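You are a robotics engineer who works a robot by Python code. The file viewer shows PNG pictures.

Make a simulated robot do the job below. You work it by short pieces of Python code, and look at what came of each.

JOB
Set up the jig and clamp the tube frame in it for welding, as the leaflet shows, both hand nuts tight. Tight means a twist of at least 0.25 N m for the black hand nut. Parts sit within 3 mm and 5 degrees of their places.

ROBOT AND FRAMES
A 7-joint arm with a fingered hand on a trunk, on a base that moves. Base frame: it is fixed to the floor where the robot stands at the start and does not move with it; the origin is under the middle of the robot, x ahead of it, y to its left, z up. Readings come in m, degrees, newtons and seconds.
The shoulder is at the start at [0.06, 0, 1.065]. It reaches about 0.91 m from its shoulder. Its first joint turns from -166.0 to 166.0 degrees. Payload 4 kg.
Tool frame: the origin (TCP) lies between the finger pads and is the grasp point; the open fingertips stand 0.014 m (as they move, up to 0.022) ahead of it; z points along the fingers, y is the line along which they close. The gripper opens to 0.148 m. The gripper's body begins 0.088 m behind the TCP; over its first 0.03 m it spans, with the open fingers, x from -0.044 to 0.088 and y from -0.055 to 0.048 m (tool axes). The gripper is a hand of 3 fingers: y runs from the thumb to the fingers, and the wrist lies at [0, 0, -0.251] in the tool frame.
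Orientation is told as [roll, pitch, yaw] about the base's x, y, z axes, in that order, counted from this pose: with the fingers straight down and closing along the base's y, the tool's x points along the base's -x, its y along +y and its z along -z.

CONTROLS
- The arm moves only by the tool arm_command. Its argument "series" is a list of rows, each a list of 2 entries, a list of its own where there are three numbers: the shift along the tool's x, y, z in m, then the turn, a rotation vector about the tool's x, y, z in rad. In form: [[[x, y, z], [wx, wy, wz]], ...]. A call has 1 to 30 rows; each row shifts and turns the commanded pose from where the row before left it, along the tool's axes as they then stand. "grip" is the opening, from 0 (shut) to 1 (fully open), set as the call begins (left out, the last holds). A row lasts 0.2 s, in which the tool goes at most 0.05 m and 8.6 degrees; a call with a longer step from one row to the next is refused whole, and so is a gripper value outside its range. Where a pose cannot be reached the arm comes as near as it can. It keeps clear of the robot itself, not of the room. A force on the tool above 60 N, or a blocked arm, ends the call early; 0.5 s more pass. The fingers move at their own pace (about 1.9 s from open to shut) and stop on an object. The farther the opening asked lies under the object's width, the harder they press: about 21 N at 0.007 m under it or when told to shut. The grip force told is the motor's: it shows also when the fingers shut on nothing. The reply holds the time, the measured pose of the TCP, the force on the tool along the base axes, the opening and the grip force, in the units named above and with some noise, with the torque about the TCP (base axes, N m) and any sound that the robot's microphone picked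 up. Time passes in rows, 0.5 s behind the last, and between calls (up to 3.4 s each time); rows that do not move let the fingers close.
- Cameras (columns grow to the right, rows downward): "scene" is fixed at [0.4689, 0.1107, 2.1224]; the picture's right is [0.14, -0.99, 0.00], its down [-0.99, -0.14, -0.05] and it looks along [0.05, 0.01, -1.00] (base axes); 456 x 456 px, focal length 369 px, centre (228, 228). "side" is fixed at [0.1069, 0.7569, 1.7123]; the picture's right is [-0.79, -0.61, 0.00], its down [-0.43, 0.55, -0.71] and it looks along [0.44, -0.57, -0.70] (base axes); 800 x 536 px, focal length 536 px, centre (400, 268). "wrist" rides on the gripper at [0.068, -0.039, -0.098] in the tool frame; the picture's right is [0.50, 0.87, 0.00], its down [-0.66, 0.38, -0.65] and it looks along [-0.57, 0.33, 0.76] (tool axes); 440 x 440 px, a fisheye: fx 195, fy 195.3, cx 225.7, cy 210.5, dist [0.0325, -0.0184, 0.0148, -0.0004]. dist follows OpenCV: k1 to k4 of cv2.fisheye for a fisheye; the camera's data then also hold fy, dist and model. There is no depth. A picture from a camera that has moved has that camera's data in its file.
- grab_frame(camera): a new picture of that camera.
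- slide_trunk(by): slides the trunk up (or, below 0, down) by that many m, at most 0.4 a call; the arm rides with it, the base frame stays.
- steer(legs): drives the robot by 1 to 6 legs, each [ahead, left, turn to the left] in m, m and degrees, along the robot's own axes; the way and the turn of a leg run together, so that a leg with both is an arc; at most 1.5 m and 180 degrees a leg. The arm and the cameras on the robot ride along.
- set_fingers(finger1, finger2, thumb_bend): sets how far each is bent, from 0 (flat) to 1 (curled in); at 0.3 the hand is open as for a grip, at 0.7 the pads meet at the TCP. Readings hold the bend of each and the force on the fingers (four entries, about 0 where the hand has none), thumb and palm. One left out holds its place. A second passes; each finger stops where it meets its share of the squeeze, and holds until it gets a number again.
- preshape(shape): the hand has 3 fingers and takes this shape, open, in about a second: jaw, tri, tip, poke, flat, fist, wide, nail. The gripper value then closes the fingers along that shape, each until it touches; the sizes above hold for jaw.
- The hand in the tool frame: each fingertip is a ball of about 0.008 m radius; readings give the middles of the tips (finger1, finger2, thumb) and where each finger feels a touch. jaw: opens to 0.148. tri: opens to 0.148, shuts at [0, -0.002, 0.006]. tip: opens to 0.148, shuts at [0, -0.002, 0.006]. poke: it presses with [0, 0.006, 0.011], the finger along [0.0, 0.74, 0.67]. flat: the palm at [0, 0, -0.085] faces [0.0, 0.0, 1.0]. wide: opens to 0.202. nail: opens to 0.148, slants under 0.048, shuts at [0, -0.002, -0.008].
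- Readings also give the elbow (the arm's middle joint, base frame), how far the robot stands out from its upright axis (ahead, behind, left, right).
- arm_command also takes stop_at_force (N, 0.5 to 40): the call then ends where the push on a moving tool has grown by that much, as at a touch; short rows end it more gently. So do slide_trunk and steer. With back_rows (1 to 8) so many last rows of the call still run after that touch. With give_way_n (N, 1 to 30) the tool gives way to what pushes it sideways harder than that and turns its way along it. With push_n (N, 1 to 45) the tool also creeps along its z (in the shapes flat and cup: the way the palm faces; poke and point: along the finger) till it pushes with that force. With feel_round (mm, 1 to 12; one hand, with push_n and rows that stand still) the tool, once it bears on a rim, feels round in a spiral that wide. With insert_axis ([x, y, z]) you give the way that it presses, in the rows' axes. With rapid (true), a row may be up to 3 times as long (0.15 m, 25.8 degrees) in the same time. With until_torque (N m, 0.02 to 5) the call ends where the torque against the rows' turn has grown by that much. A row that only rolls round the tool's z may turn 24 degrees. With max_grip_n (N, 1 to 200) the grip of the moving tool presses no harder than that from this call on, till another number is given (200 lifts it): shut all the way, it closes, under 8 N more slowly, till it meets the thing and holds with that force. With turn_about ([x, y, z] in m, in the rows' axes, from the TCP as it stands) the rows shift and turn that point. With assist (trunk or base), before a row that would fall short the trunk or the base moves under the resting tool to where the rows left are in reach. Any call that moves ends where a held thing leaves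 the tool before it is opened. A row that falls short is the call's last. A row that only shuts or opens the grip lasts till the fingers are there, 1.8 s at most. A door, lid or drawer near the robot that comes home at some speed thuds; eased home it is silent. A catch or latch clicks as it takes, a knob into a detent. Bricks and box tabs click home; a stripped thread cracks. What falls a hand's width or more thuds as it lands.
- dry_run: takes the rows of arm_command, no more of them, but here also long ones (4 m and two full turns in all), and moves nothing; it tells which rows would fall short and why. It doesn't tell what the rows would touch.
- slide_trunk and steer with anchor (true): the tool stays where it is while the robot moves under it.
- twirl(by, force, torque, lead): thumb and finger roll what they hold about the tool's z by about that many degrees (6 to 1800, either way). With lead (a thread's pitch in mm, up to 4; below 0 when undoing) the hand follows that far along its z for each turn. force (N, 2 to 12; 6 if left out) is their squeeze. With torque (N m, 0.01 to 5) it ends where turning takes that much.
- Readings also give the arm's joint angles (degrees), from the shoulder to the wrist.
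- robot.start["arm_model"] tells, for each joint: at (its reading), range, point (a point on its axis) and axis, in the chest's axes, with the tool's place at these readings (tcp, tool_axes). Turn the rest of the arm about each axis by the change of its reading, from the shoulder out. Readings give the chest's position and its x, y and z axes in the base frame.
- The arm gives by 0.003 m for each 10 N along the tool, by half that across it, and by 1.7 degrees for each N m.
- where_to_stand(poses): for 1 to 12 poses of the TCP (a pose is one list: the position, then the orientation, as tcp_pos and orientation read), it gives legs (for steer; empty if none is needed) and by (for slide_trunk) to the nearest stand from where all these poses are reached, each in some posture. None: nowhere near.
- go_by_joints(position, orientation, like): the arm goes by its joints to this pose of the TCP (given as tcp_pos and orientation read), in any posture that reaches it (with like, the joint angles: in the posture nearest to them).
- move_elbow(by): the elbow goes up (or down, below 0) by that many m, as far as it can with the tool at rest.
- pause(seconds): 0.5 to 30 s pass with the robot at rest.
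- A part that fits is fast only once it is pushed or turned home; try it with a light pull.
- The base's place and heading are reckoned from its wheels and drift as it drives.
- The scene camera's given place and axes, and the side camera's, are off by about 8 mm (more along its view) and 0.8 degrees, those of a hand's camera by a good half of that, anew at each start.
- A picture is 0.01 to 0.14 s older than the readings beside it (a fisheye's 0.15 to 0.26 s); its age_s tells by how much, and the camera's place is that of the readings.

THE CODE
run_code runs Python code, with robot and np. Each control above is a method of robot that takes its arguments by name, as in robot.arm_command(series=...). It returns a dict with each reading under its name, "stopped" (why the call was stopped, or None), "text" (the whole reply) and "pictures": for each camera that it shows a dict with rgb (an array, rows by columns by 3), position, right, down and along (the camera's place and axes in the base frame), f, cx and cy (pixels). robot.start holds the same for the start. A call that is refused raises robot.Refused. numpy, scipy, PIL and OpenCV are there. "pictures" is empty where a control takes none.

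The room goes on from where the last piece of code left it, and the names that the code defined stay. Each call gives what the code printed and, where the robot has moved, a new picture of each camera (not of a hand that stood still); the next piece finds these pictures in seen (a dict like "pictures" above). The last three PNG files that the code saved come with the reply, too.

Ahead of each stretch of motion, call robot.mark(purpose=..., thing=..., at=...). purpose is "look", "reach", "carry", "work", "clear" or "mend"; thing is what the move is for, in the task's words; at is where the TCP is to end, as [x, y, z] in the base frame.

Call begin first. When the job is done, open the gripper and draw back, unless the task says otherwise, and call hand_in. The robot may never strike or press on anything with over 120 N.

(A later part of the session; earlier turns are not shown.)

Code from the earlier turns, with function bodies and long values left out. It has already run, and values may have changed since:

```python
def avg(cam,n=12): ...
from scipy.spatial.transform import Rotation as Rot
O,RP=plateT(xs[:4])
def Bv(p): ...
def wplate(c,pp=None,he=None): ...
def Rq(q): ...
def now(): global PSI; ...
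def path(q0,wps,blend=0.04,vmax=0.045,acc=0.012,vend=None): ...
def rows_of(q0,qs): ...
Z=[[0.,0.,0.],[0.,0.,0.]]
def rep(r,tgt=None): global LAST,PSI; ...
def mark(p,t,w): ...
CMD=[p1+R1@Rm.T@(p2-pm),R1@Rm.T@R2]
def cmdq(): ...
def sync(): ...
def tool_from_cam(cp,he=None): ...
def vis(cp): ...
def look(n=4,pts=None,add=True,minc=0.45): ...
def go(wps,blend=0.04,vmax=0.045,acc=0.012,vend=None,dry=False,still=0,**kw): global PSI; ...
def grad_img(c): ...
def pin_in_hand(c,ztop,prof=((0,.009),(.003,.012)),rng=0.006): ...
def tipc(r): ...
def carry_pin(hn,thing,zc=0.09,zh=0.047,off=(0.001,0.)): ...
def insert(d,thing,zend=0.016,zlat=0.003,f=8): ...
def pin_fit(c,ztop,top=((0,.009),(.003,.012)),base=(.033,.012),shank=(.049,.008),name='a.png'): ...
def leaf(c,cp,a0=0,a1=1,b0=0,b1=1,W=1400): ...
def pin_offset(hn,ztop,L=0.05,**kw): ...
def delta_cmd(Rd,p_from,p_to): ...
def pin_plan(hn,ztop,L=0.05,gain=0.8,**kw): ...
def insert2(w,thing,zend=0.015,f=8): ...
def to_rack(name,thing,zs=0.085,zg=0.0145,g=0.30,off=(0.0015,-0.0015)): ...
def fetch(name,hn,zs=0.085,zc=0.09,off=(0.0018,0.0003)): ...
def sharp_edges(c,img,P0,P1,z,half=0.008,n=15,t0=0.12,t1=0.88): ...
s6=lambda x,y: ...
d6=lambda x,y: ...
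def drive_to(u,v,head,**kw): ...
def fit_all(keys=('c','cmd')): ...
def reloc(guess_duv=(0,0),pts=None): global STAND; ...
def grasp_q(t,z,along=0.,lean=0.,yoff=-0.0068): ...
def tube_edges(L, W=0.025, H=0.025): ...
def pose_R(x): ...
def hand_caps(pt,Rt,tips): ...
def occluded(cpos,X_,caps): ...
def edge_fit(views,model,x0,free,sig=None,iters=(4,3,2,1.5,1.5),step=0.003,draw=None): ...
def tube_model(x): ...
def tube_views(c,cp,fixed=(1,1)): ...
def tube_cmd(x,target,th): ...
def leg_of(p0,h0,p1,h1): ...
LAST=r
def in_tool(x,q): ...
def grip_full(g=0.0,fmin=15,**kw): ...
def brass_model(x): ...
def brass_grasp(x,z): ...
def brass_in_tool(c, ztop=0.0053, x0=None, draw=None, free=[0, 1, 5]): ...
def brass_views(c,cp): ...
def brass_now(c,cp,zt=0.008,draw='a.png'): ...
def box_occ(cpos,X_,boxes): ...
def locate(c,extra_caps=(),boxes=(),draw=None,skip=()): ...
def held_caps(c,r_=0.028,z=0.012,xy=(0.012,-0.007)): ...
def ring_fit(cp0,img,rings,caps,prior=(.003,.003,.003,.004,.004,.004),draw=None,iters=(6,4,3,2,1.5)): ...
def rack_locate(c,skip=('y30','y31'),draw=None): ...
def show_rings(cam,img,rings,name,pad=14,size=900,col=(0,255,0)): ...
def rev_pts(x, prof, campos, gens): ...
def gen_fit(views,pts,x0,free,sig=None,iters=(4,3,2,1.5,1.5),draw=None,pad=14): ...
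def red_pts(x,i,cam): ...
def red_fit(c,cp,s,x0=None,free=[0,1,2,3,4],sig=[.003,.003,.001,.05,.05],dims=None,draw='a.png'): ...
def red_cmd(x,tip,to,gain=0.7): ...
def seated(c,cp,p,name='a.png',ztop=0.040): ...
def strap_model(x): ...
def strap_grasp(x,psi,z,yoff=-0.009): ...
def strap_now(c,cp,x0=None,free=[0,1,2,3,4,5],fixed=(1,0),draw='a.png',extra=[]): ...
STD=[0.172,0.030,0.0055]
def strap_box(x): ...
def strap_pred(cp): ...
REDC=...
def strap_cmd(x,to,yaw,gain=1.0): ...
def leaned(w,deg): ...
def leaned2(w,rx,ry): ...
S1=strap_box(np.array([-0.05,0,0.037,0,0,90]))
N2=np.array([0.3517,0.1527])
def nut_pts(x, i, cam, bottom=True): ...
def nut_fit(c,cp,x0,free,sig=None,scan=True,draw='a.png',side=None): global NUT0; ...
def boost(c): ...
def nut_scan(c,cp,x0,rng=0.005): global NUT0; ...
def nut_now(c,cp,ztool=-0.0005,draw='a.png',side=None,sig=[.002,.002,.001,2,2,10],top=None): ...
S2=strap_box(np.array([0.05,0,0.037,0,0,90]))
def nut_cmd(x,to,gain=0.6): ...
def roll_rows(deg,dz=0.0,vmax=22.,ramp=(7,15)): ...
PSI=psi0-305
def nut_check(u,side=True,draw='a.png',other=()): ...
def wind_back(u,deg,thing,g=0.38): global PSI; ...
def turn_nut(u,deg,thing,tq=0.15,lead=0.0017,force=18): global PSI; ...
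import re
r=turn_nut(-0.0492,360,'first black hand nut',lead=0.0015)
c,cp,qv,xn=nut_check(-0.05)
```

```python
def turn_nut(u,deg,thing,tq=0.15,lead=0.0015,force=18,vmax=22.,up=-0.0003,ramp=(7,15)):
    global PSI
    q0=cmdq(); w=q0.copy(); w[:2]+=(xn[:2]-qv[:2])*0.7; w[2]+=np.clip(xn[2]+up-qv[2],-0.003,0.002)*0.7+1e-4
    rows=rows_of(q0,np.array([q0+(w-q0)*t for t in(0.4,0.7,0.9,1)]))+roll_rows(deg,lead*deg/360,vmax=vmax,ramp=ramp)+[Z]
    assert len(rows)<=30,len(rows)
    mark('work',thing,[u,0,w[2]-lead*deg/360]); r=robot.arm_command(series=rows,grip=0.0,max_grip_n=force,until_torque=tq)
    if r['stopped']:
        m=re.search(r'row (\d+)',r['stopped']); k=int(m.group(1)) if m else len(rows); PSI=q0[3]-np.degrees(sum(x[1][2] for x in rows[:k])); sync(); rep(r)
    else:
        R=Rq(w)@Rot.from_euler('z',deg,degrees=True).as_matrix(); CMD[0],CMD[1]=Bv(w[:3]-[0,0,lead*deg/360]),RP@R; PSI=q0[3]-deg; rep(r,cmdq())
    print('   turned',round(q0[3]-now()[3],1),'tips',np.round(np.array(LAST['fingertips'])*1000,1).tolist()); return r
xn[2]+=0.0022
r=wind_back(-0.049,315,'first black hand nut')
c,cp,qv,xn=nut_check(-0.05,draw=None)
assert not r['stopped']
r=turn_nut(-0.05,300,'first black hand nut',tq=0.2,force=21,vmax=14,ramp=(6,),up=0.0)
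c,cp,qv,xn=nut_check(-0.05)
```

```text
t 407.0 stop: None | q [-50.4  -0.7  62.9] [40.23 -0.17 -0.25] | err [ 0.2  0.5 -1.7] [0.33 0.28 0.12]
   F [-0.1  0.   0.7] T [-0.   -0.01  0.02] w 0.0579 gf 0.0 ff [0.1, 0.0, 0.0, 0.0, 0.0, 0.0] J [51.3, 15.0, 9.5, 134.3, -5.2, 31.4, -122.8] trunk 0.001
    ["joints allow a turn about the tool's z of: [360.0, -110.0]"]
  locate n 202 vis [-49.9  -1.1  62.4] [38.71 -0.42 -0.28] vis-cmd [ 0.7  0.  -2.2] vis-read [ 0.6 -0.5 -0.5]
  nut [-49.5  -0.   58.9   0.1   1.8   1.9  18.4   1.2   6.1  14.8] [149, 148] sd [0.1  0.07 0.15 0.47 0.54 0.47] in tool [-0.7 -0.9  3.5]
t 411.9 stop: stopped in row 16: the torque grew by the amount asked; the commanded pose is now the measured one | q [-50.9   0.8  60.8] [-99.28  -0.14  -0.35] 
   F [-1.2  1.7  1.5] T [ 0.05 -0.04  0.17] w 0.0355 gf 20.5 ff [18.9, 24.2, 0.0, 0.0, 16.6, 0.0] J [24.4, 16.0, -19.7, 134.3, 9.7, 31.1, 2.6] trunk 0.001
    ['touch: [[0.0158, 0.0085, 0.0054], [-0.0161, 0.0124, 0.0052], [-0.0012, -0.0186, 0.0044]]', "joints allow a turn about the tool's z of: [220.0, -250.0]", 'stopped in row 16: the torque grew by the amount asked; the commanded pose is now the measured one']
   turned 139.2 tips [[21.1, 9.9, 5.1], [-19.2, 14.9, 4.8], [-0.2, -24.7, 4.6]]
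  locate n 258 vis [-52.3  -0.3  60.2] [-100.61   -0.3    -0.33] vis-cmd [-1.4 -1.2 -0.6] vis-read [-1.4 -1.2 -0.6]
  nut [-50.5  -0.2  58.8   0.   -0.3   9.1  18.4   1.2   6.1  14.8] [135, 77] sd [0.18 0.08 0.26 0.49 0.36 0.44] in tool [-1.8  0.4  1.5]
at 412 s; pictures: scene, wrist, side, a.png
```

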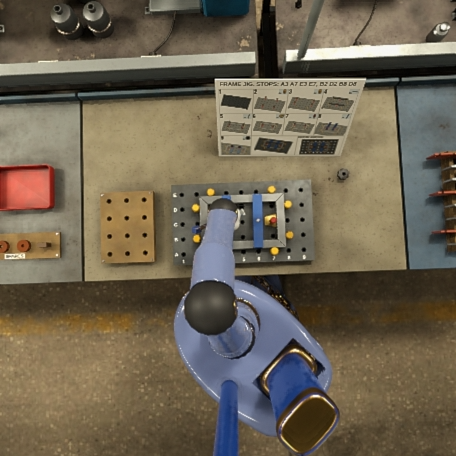

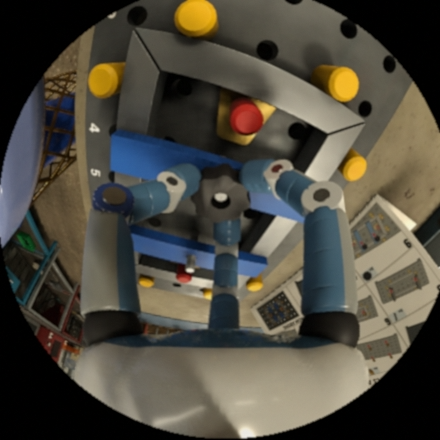

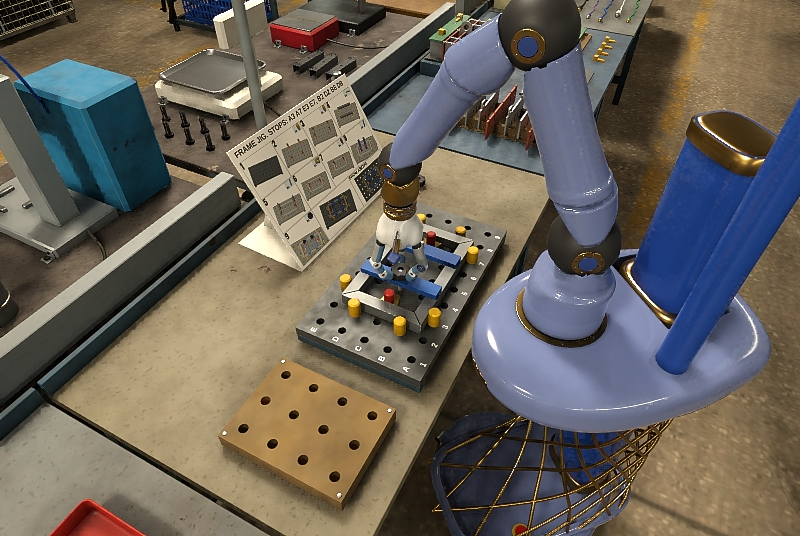

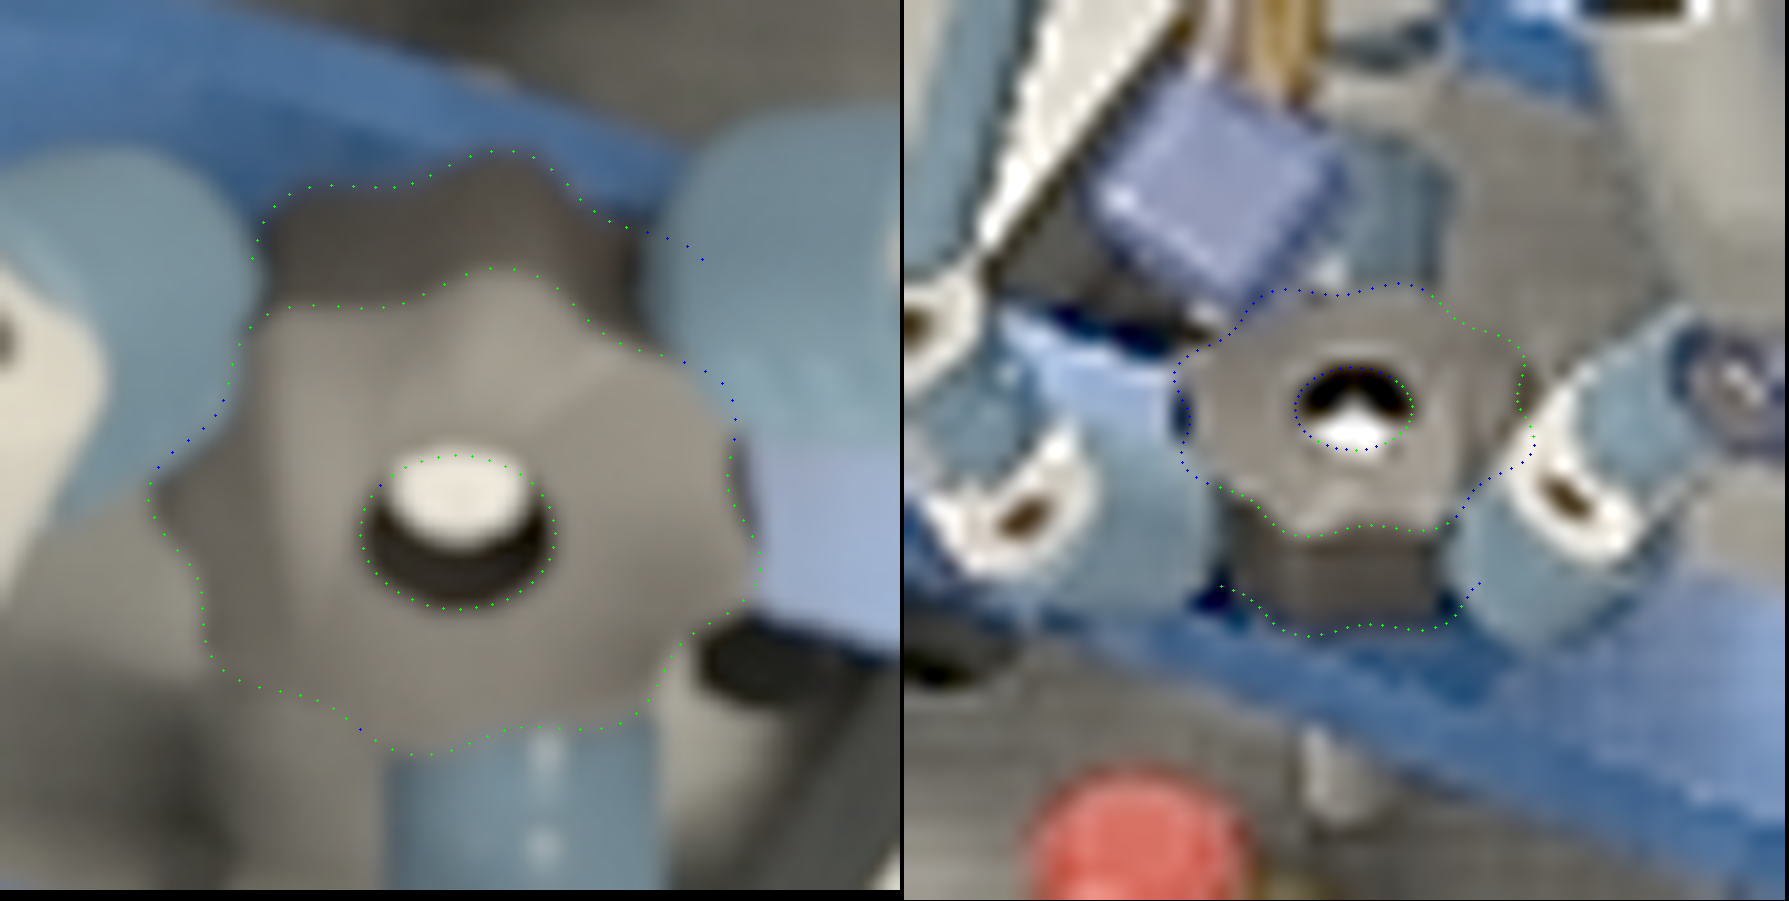

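```python
def tighten(u,thing,dt,step=3.,n=24):
    global PSI
    p0=now()[3]; rows=[[[0,0,0],[0,0,float(np.radians(step))]]]*n
    mark('work',thing,cmdq()[:3]); r=robot.arm_command(series=rows,until_torque=dt)
    PSI=p0-20; sync(); rep(r); print('   turned',round(p0-now()[3],1),'tips',np.round(np.array(LAST['fingertips'])*1000,1).tolist()); return r
r=tighten(-0.05,'first black hand nut',0.28)
c,cp,qv,xn=nut_check(-0.05)
```

```text
t 413.4 stop: stopped in row 4: the torque grew by the amount asked; the commanded pose is now the measured one | q [-51.5  -0.3  60.1] [-107.58   -0.03   -0.58] 
   F [-1.   1.9  0.7] T [ 0.01 -0.05  0.38] w 0.0355 gf 20.4 ff [20.1, 24.5, 0.1, 0.0, 15.3, 0.1] J [22.4, 16.2, -21.6, 134.3, 10.4, 31.1, 10.4] trunk 0.001
    ['touch: [[0.0153, 0.0101, 0.0043], [-0.0156, 0.012, 0.0047], [-0.0008, -0.0183, 0.0052]]', "joints allow a turn about the tool's z of: [210.0, -250.0]", 'stopped in row 4: the torque grew by the amount asked; the commanded pose is now the measured one']
   turned 8.3 tips [[20.5, 11.3, 4.4], [-19.9, 14.7, 4.9], [-0.2, -24.7, 4.6]]
  locate n 289 vis [-52.9   0.2  60.4] [-107.54   -0.13   -0.59] vis-cmd [-1.4  0.5  0.2] vis-read [-1.4  0.5  0.2]
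  nut [-50.6  -0.1  59.1  -0.2  -0.1   1.8  18.4   1.2   6.1  14.8] [137, 103] sd [0.19 0.07 0.26 0.47 0.34 0.42] in tool [-2.3  0.3  1.3]
at 413 s; pictures: scene, wrist, side, a.png
```

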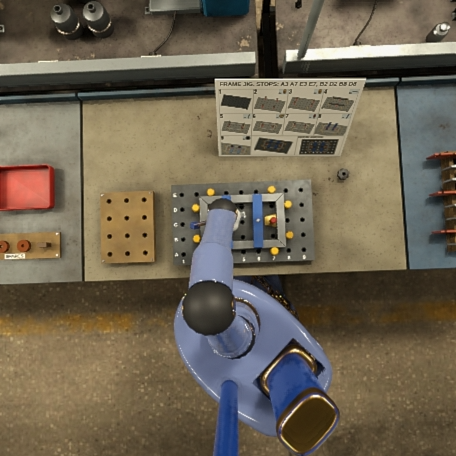

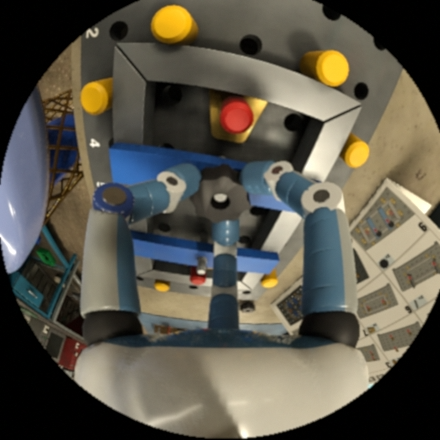

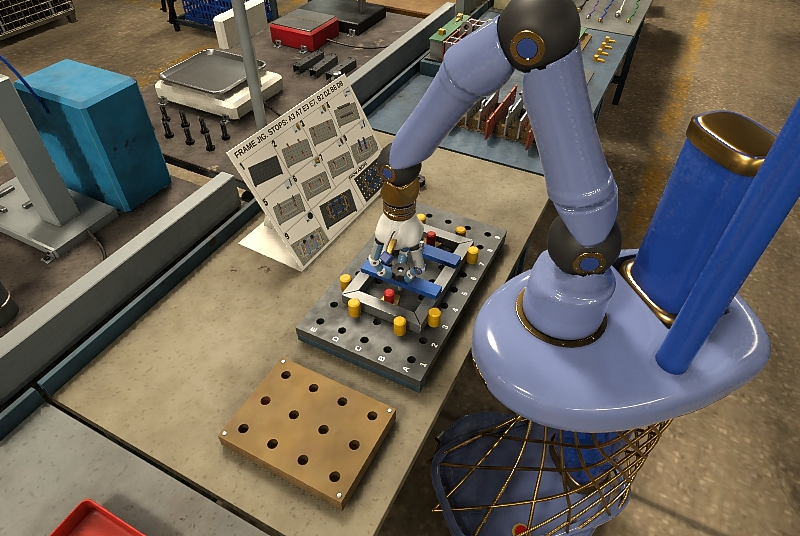

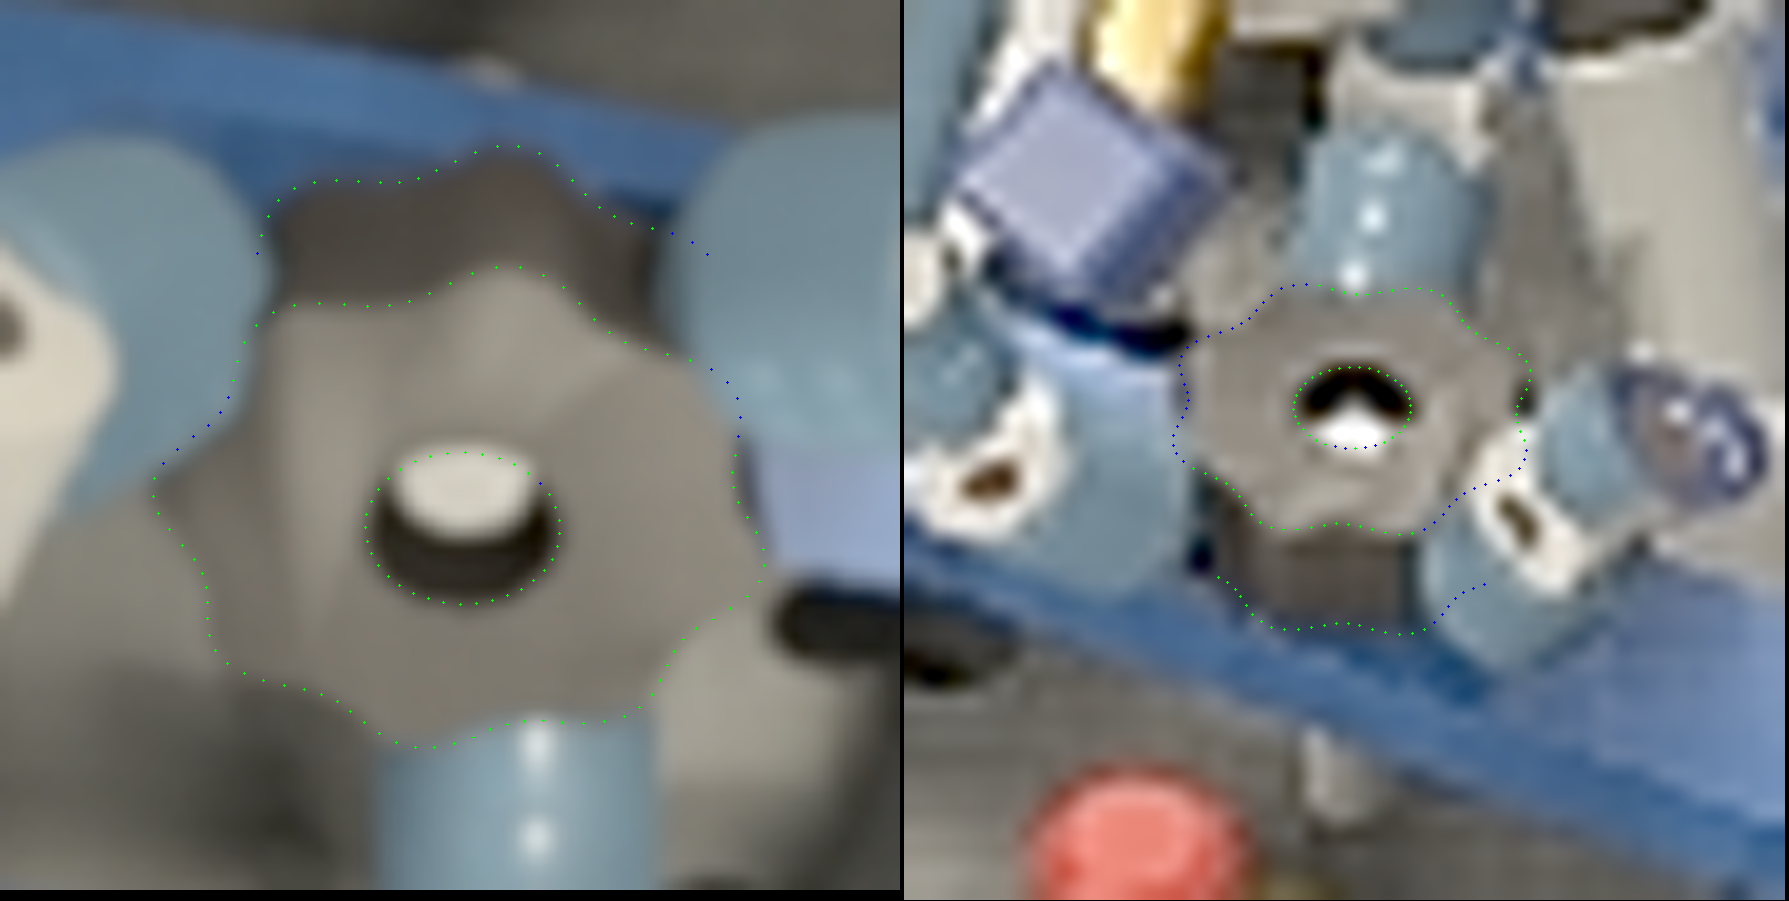

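```python
NUTC=lambda u:[(np.array([u,0,0.045]),np.array([u,0,0.052]),0.021)]
x_,_=strap_now(c,cp,np.r_[-0.05,0,0.037,0,0,90,STD],free=[0,1,5],fixed=(1,1),extra=NUTC(-0.05))
for psi2 in(-60,-30,0,30):
    w=[N2[0],N2[1],-0.018,psi2,0,0]; R=Rq(np.array(w,float)); cl=[]
    for p,rad in [(np.array([0.072,-0.041,-0.102]),0.025)]+[(e*r_+[0,0,z_],rr) for e in np.array([[.866,.5,0],[-.866,.5,0],[0,-1,0]]) for r_,z_,rr in[(0.05,-0.008,0.011),(0.068,-0.043,0.012)]]:
        P_=np.array(w[:3])+R@p; cl.append(round(((0.218+0.575*(P_[2]+0.034))-P_[1])*0.867-rad,3))
    print(psi2,cl)
```

```text
strap [-50.   -0.1  37.    0.    0.   89.8 172.   30.    5.5] [59, 143, 0] sd [0.07 0.1  0.07] in tool [-2.6  0.5 23.4]
-60 [np.float64(0.152), np.float64(0.058), np.float64(0.074), np.float64(0.02), np.float64(0.023), np.float64(0.095), np.float64(0.125)]
-30 [np.float64(0.162), np.float64(0.079), np.float64(0.104), np.float64(0.014), np.float64(0.015), np.float64(0.079), np.float64(0.104)]
0 [np.float64(0.153), np.float64(0.095), np.float64(0.125), np.float64(0.02), np.float64(0.023), np.float64(0.058), np.float64(0.074)]
30 [np.float64(0.127), np.float64(0.101), np.float64(0.133), np.float64(0.036), np.float64(0.045), np.float64(0.036), np.float64(0.045)]
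at 413 s; pictures: none, as the robot has not moved
```

```python
w=[N2[0]+0.001,N2[1]+0.002,0.012,25,0,0]
wp=[[None,None,0.098],[w[0],w[1],0.085,15,0,0],w]
go(wp,blend=[0.012,0.04],vend=0.006,still=2,dry=True)
mark('reach','second black hand nut',[N2[0],N2[1],-0.018])
q0=cmdq(); qs=path(q0,wp,[0.012,0.04],0.045,0.012,0.006); pre=np.array([q0+[0,0,1e-4*k,0,0,0] for k in(1,2,3)])
rows=rows_of(q0,np.vstack([pre,qs]))+[Z]*2; print(len(rows))
r=robot.arm_command(series=rows,grip=0.42); assert not r['stopped'],r['text']
CMD[0],CMD[1]=Bv(qs[-1][:3]),RP@Rq(qs[-1]); rep(r,qs[-1])
c=avg('wrist',8); cp=wplate(c); xn1=xn.copy(); xn=nut_now(c,cp,top=np.array([N2[0],N2[1],-0.018]),sig=[.004,.004,.0015,.2,.2,10])
```

```text
25 every row is in reach
fingertips at the last pose, as now bent (base frame): [[0.767, -0.223, 0.904], [0.798, -0.198, 0.904], [0.803, -0.241, 0.904]]
28
t 420.1 stop: None | q [356.1 152.   11.9] [24.44  0.1   0.18] | err [ 3.4 -2.7 -0.1] [-0.56  0.1   0.18]
   F [-0.1  0.5  0.1] T [-0.   -0.02  0.03] w 0.0606 gf 0.1 ff [0.0, 0.0, 0.1, 0.0, 0.0, 0.0] J [85.8, 60.9, 1.6, 58.2, -1.3, 61.0, -153.8] trunk 0.001
    ['mean force: [-0.03, 0.17, 0.33]', "joints allow a turn about the tool's z of: [350.0, -30.0]"]
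  nut [351.8 154.1 -18.1   0.    0.7  11.4  18.4   1.2   6.1  14.8] [150] sd [0.15 0.14 0.33 0.19 0.49 0.42] in tool [-3.6  3.  30. ]
at 420 s; pictures: scene, wrist, side, a.png
```

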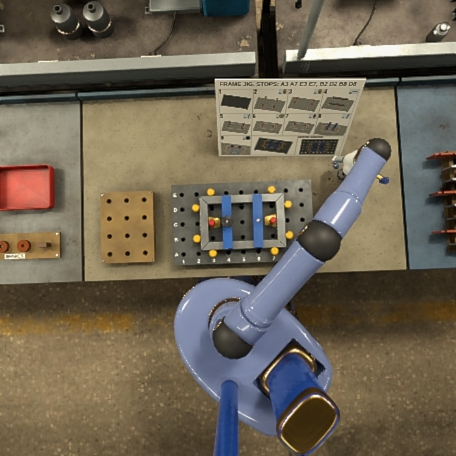

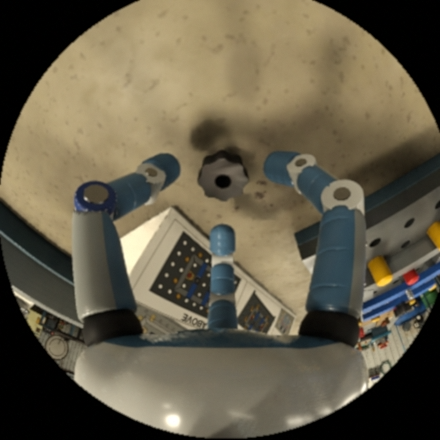

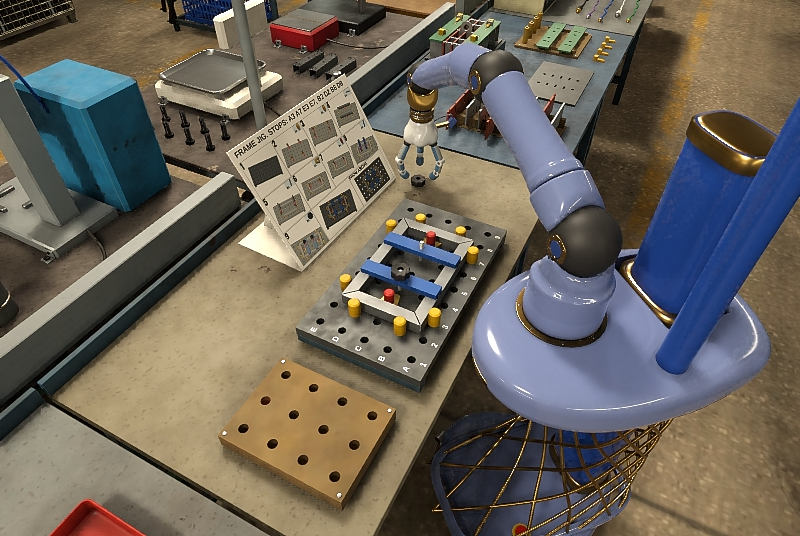

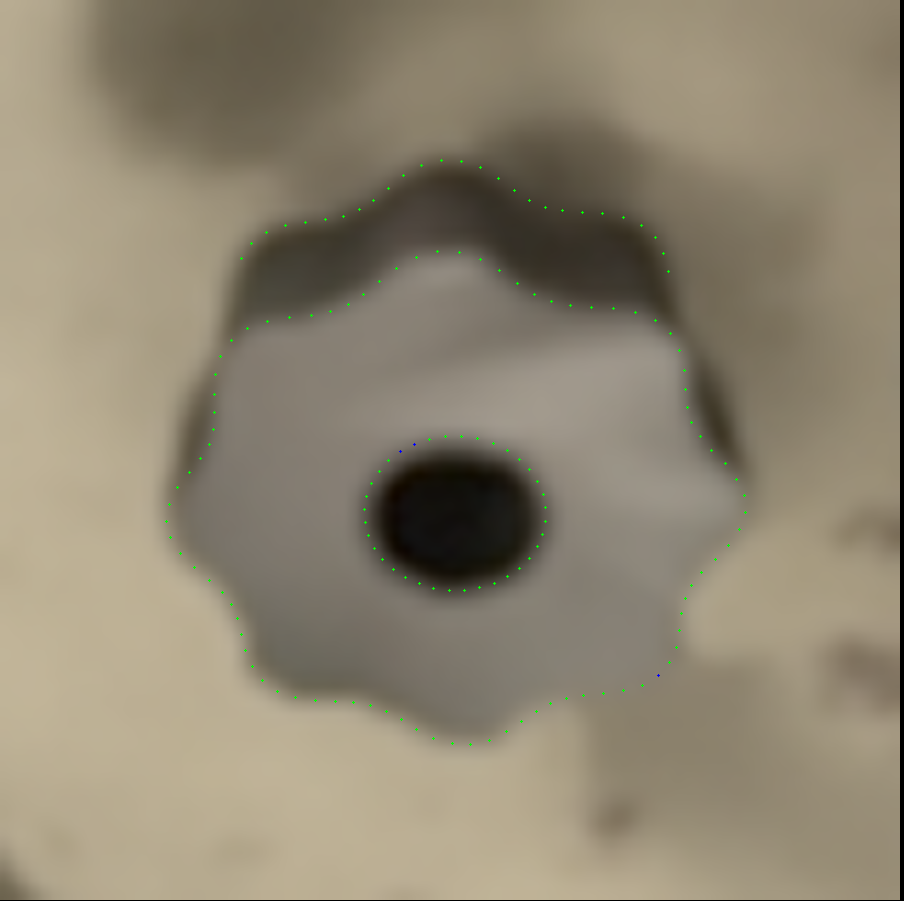

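```python
m=now(); w=cmdq(); w[:3]+=np.array([xn[0],xn[1],-0.0183])-m[:3]; w[3]=33; print(np.round(w,4))
mark('reach','second black hand nut',w[:3])
r=go([[w[0],w[1],0.0,33,0,0],list(w)],blend=0.005,vmax=0.01,acc=0.005,vend=0.003,still=1)
c=avg('wrist',4); cp=wplate(c); xn=nut_now(c,cp,top=xn[:3],sig=[.004,.004,.0015,.2,.2,10],draw=None)
```

```text
[ 0.3484  0.1568 -0.0182 33.      0.      0.    ]
t 422.1 stop: None | q [350.2 153.2 -18. ] [32.14 -0.17  0.22] | err [ 1.8 -3.5  0.2] [-0.86 -0.17  0.22]
   F [-0.7  1.  -0.2] T [ 0.03 -0.01  0.  ] w 0.0606 gf 0.1 ff [0.1, 0.1, 0.0, 0.0, 0.0, 0.1] J [86.1, 63.6, 3.1, 58.4, -3.1, 58.3, -160.1] trunk 0.001
    ["joints allow a turn about the tool's z of: [360.0, -30.0]"]
  nut [351.  153.4 -18.6  -1.    0.8  12.   18.4   1.2   6.1  14.8] [148] sd [0.15 0.1  0.26 0.47 0.36 0.4 ] in tool [ 0.3 -0.8  0.7]
at 422 s; pictures: scene, wrist, side
```

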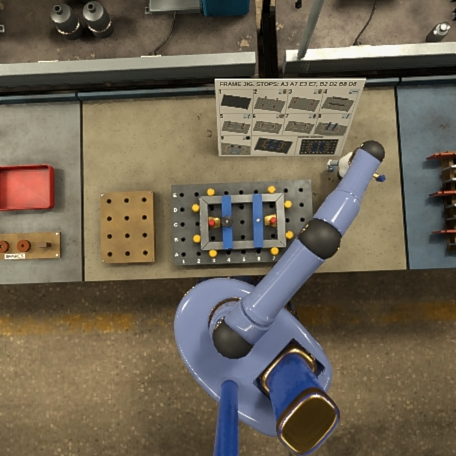

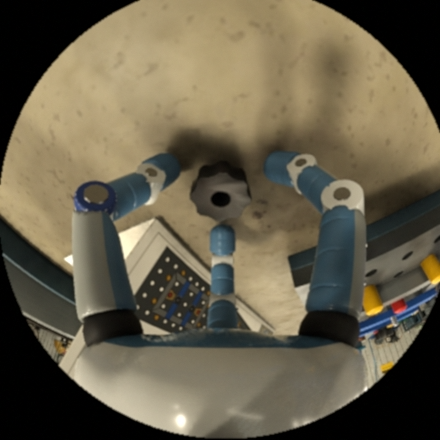

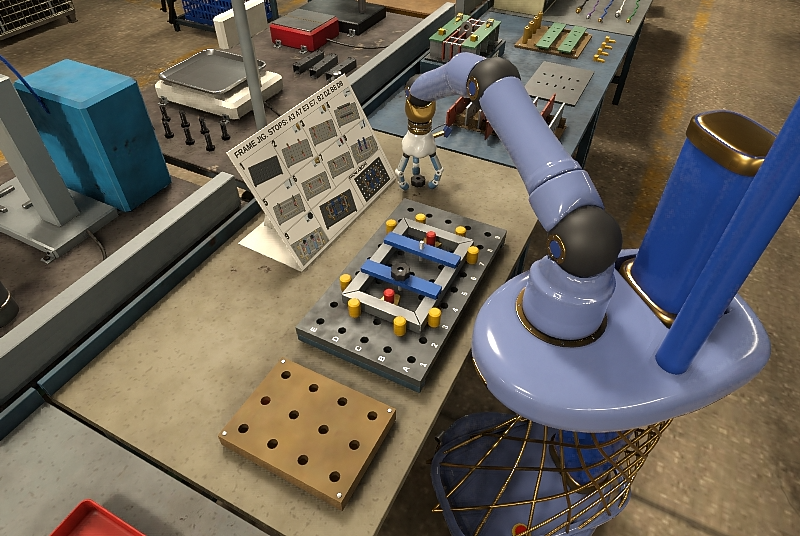

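```python
w=cmdq(); w[2]-=0.0005; w[0]+=0.0005
r=go([list(w)],vmax=0.004,acc=0.004,still=4,grip=0.0,max_grip_n=16)
print(np.round(np.array(LAST['fingertips'])*1000,1))
c=avg('wrist',4); cp=wplate(c); xn=nut_now(c,cp); pt,Rt=tool_from_cam(cp); NIT=Rt.T@(xn[:3]-pt)
off=Rq(np.array([0,0,0,82,0,0.]))@(NIT*[1,1.2,1]); wp=[[None,None,0.098],[0.0505-off[0],0.0014-off[1],0.098,82,0,0],[None,None,0.083]]
go(wp,blend=[0.06,0.012],vend=0.004,still=2,dry=True)
```

```text
t 424.5 stop: None | q [351.4 154.7 -18.2] [31.99  0.05  0.16] | err [ 2.5 -2.   0.5] [-1.01  0.05  0.16]
   F [-0.4  0.5 -0.2] T [-0.02  0.   -0.01] w 0.0336 gf 16.2 ff [13.1, 13.6, 0.1, 0.1, 14.7, 0.0] J [86.2, 63.8, 3.1, 58.1, -3.1, 58.3, -160.1] trunk 0.001
    ['mean force: [-0.06, -0.03, -0.26]', 'touch: [[0.0163, 0.0085, 0.0065], [-0.0156, 0.0083, 0.0047], [-0.0006, -0.0206, 0.0062]]', "joints allow a turn about the tool's z of: [360.0, -30.0]"]
[[ 21.2  12.    6. ]
 [-19.4  12.3   4.1]
 [ -0.2 -24.9   6.2]]
  nut [351.8 156.  -16.4  -1.3   1.6  11.9  18.4   1.2   6.1  14.8] [145] sd [0.18 0.13 0.31 0.5  0.42 0.43] in tool [-0.8 -1.  -1.9]
19 every row is in reach
fingertips at the last pose, as now bent (base frame): [[0.577, 0.03, 0.975], [0.576, 0.071, 0.976], [0.613, 0.052, 0.975]]
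at 425 s; pictures: scene, wrist, side, a.png
```

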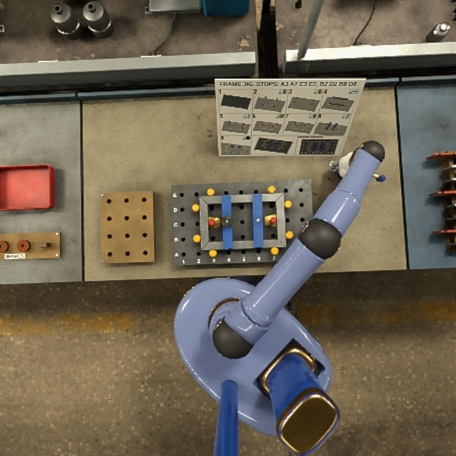

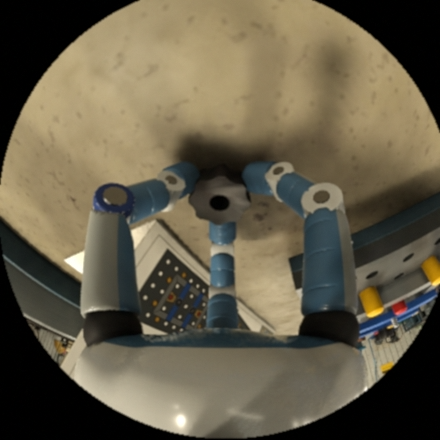

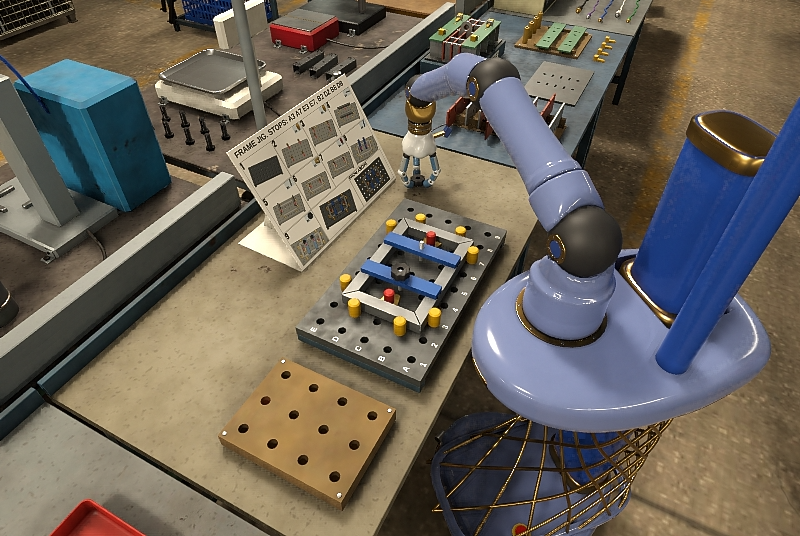

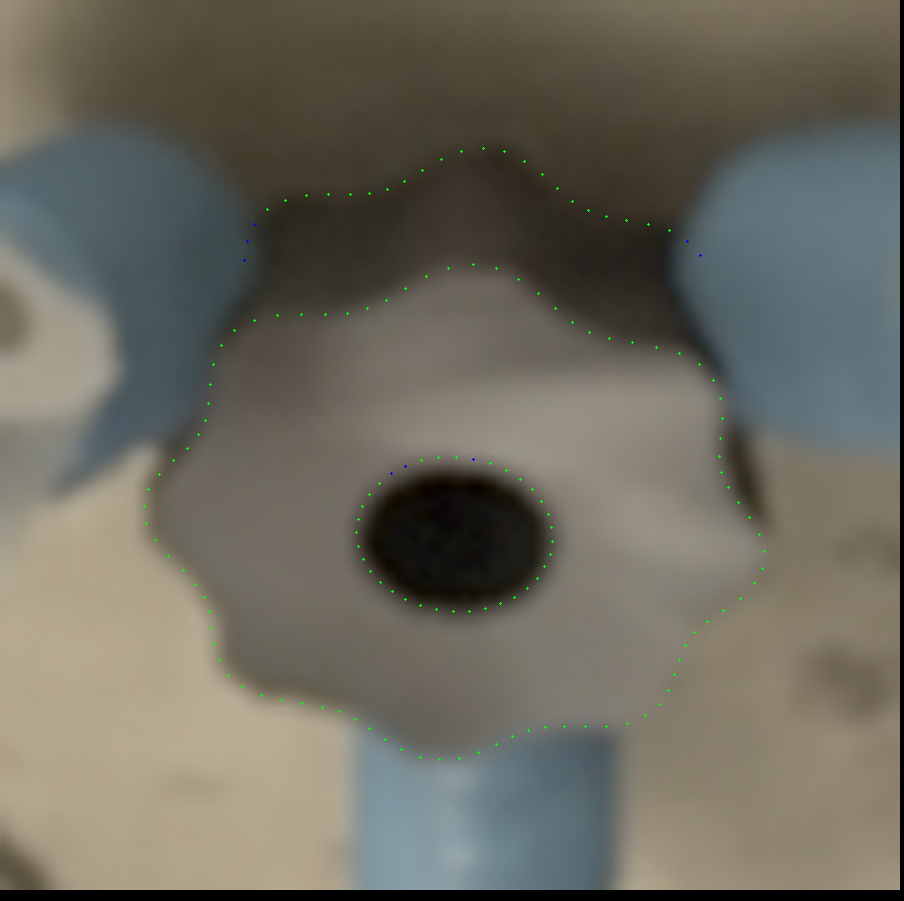

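```python
off=Rq(np.array([0,0,0,75,0,0.]))@NIT; wp=[[None,None,0.098],[0.0502-off[0],0.0014-off[1],0.098,75,0,0],[None,None,0.083]]
mark('carry','second black hand nut',[0.05,0,0.065])
r=go(wp,blend=[0.06,0.012],vend=0.004,still=2)
c=avg('wrist',8); cp,qv=locate(c,held_caps(c,0.024,0.008,NIT[:2])+REDC+S1+S2+NUTC(-0.05),skip=('C3','C7')); s=avg('side',6)
xn=nut_now(c,cp,side=s)
```

```text
t 428.4 stop: None | q [51.1  1.3 83.8] [74.32 -0.09  0.23] | err [0.4 1.  0.8] [-0.68 -0.09  0.23]
   F [-0.2 -0.8 -0.1] T [-0.    0.03  0.01] w 0.0334 gf 15.9 ff [13.0, 13.7, 0.0, 0.0, 17.2, 0.1] J [83.4, 14.4, 24.5, 131.1, -9.5, 36.3, -171.2] trunk 0.001
    ['mean force: [0.47, 0.03, -0.94]', 'touch: [[0.0177, 0.0079, 0.0054], [-0.0159, 0.0085, 0.0062], [0.0001, -0.0204, 0.0064]]', "joints allow a turn about the tool's z of: [360.0, -50.0]"]
  locate n 372 vis [52.4  0.4 83. ] [74.35 -0.09  0.35] vis-cmd [1.6 0.1 0. ] vis-read [ 1.3 -0.9 -0.8]
  nut [51.9  1.9 85.1 -1.8  0.6  9.6 18.4  1.2  6.1 14.8] [136, 57] sd [0.13 0.06 0.18 0.49 0.33 0.4 ] in tool [-0.9 -1.3 -2.1]
at 428 s; pictures: scene, wrist, side, a.png
```

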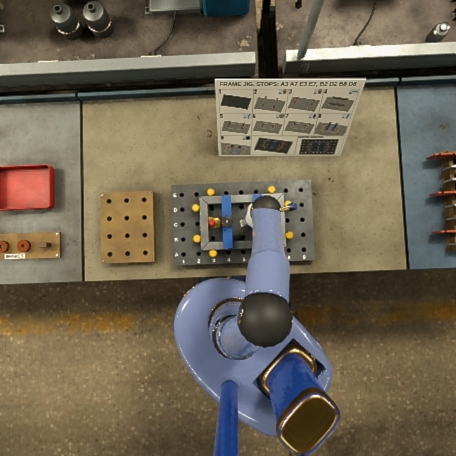

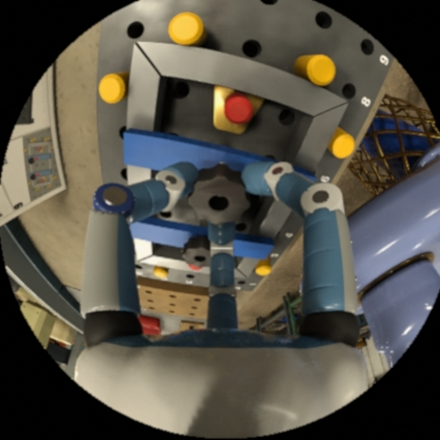

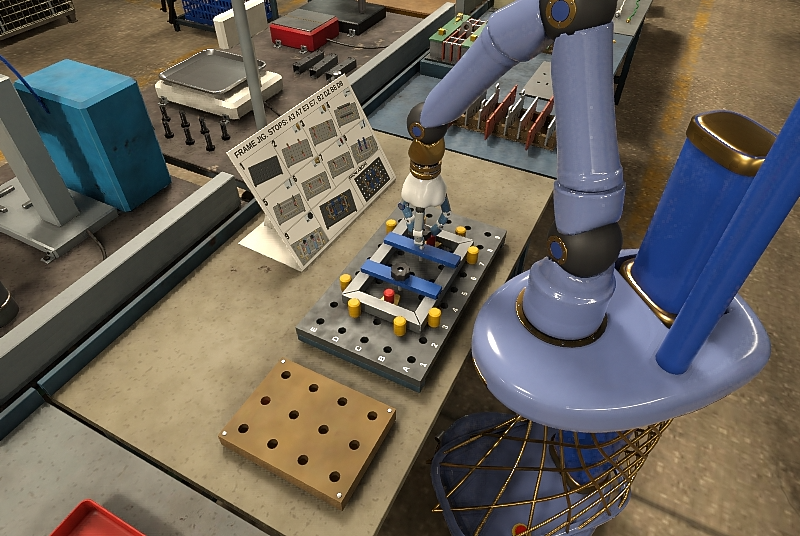

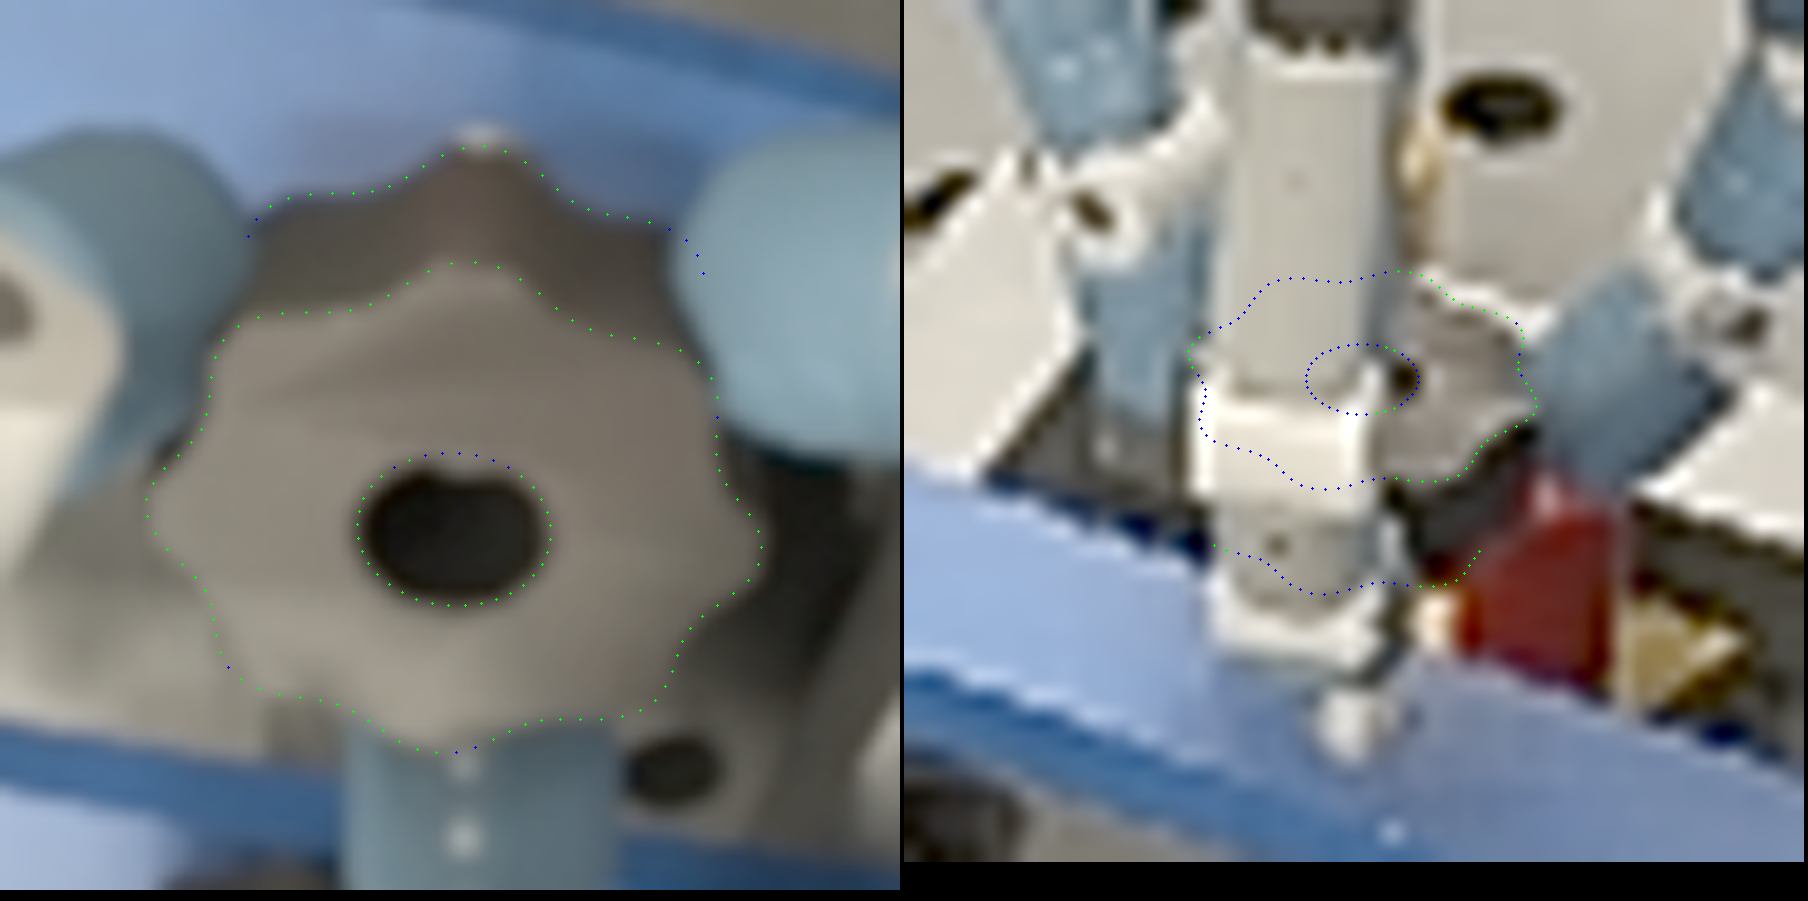

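```python
w=nut_cmd(xn,[0.0503,0,0.057],gain=0.5); w2=w.copy(); w2[2]-=0.017
mark('carry','second black hand nut',[w[0],w[1],0.064])
r=go([list(w),list(w2)],blend=0.001,vmax=0.0025,acc=0.002,stop_at_force=4)
c=avg('wrist',8); cp,qv=locate(c,held_caps(c,0.024,0.008,NIT[:2])+REDC+S1+S2+NUTC(-0.05),skip=('C3','C7')); s=avg('side',6)
xn=nut_now(c,cp,side=s)
```

```text
bottom [51.6  1.2 63.1] move [-1.4 -1.5 -6.1] [75.   0.9 -0.3]
t 431.1 stop: stopped in row 10: the force on the tool | q [50.9 -1.8 62. ] [74.45  0.94 -0.37] | err [ 1.6 -0.5  2.1] [-0.55  0.03 -0.05]
   F [-0.5 -0.8  1.3] T [ 0.01 -0.    0.  ] w 0.0351 gf 16.3 ff [12.9, 14.4, 0.0, 0.0, 17.6, 0.0] J [85.1, 17.0, 26.9, 133.4, -14.8, 31.2, -166.0] trunk 0.001
    ['touch: [[0.0172, 0.0062, 0.0049], [-0.0153, 0.0068, 0.0048], [-0.0003, -0.0204, 0.0044]]', "joints allow a turn about the tool's z of: [360.0, -50.0]", '']
  locate n 273 vis [50.7 -2.1 62.4] [74.35  0.89 -0.31] vis-cmd [ 1.3 -0.8  0.4] vis-read [-0.3 -0.3  0.4]
  nut [50.8 -0.1 65.2 -0.7  0.2 10.1 18.4  1.2  6.1 14.8] [139, 67] sd [0.14 0.06 0.21 0.5  0.36 0.42] in tool [-0.4 -2.  -2.8]
at 431 s; pictures: scene, wrist, side, a.png
```

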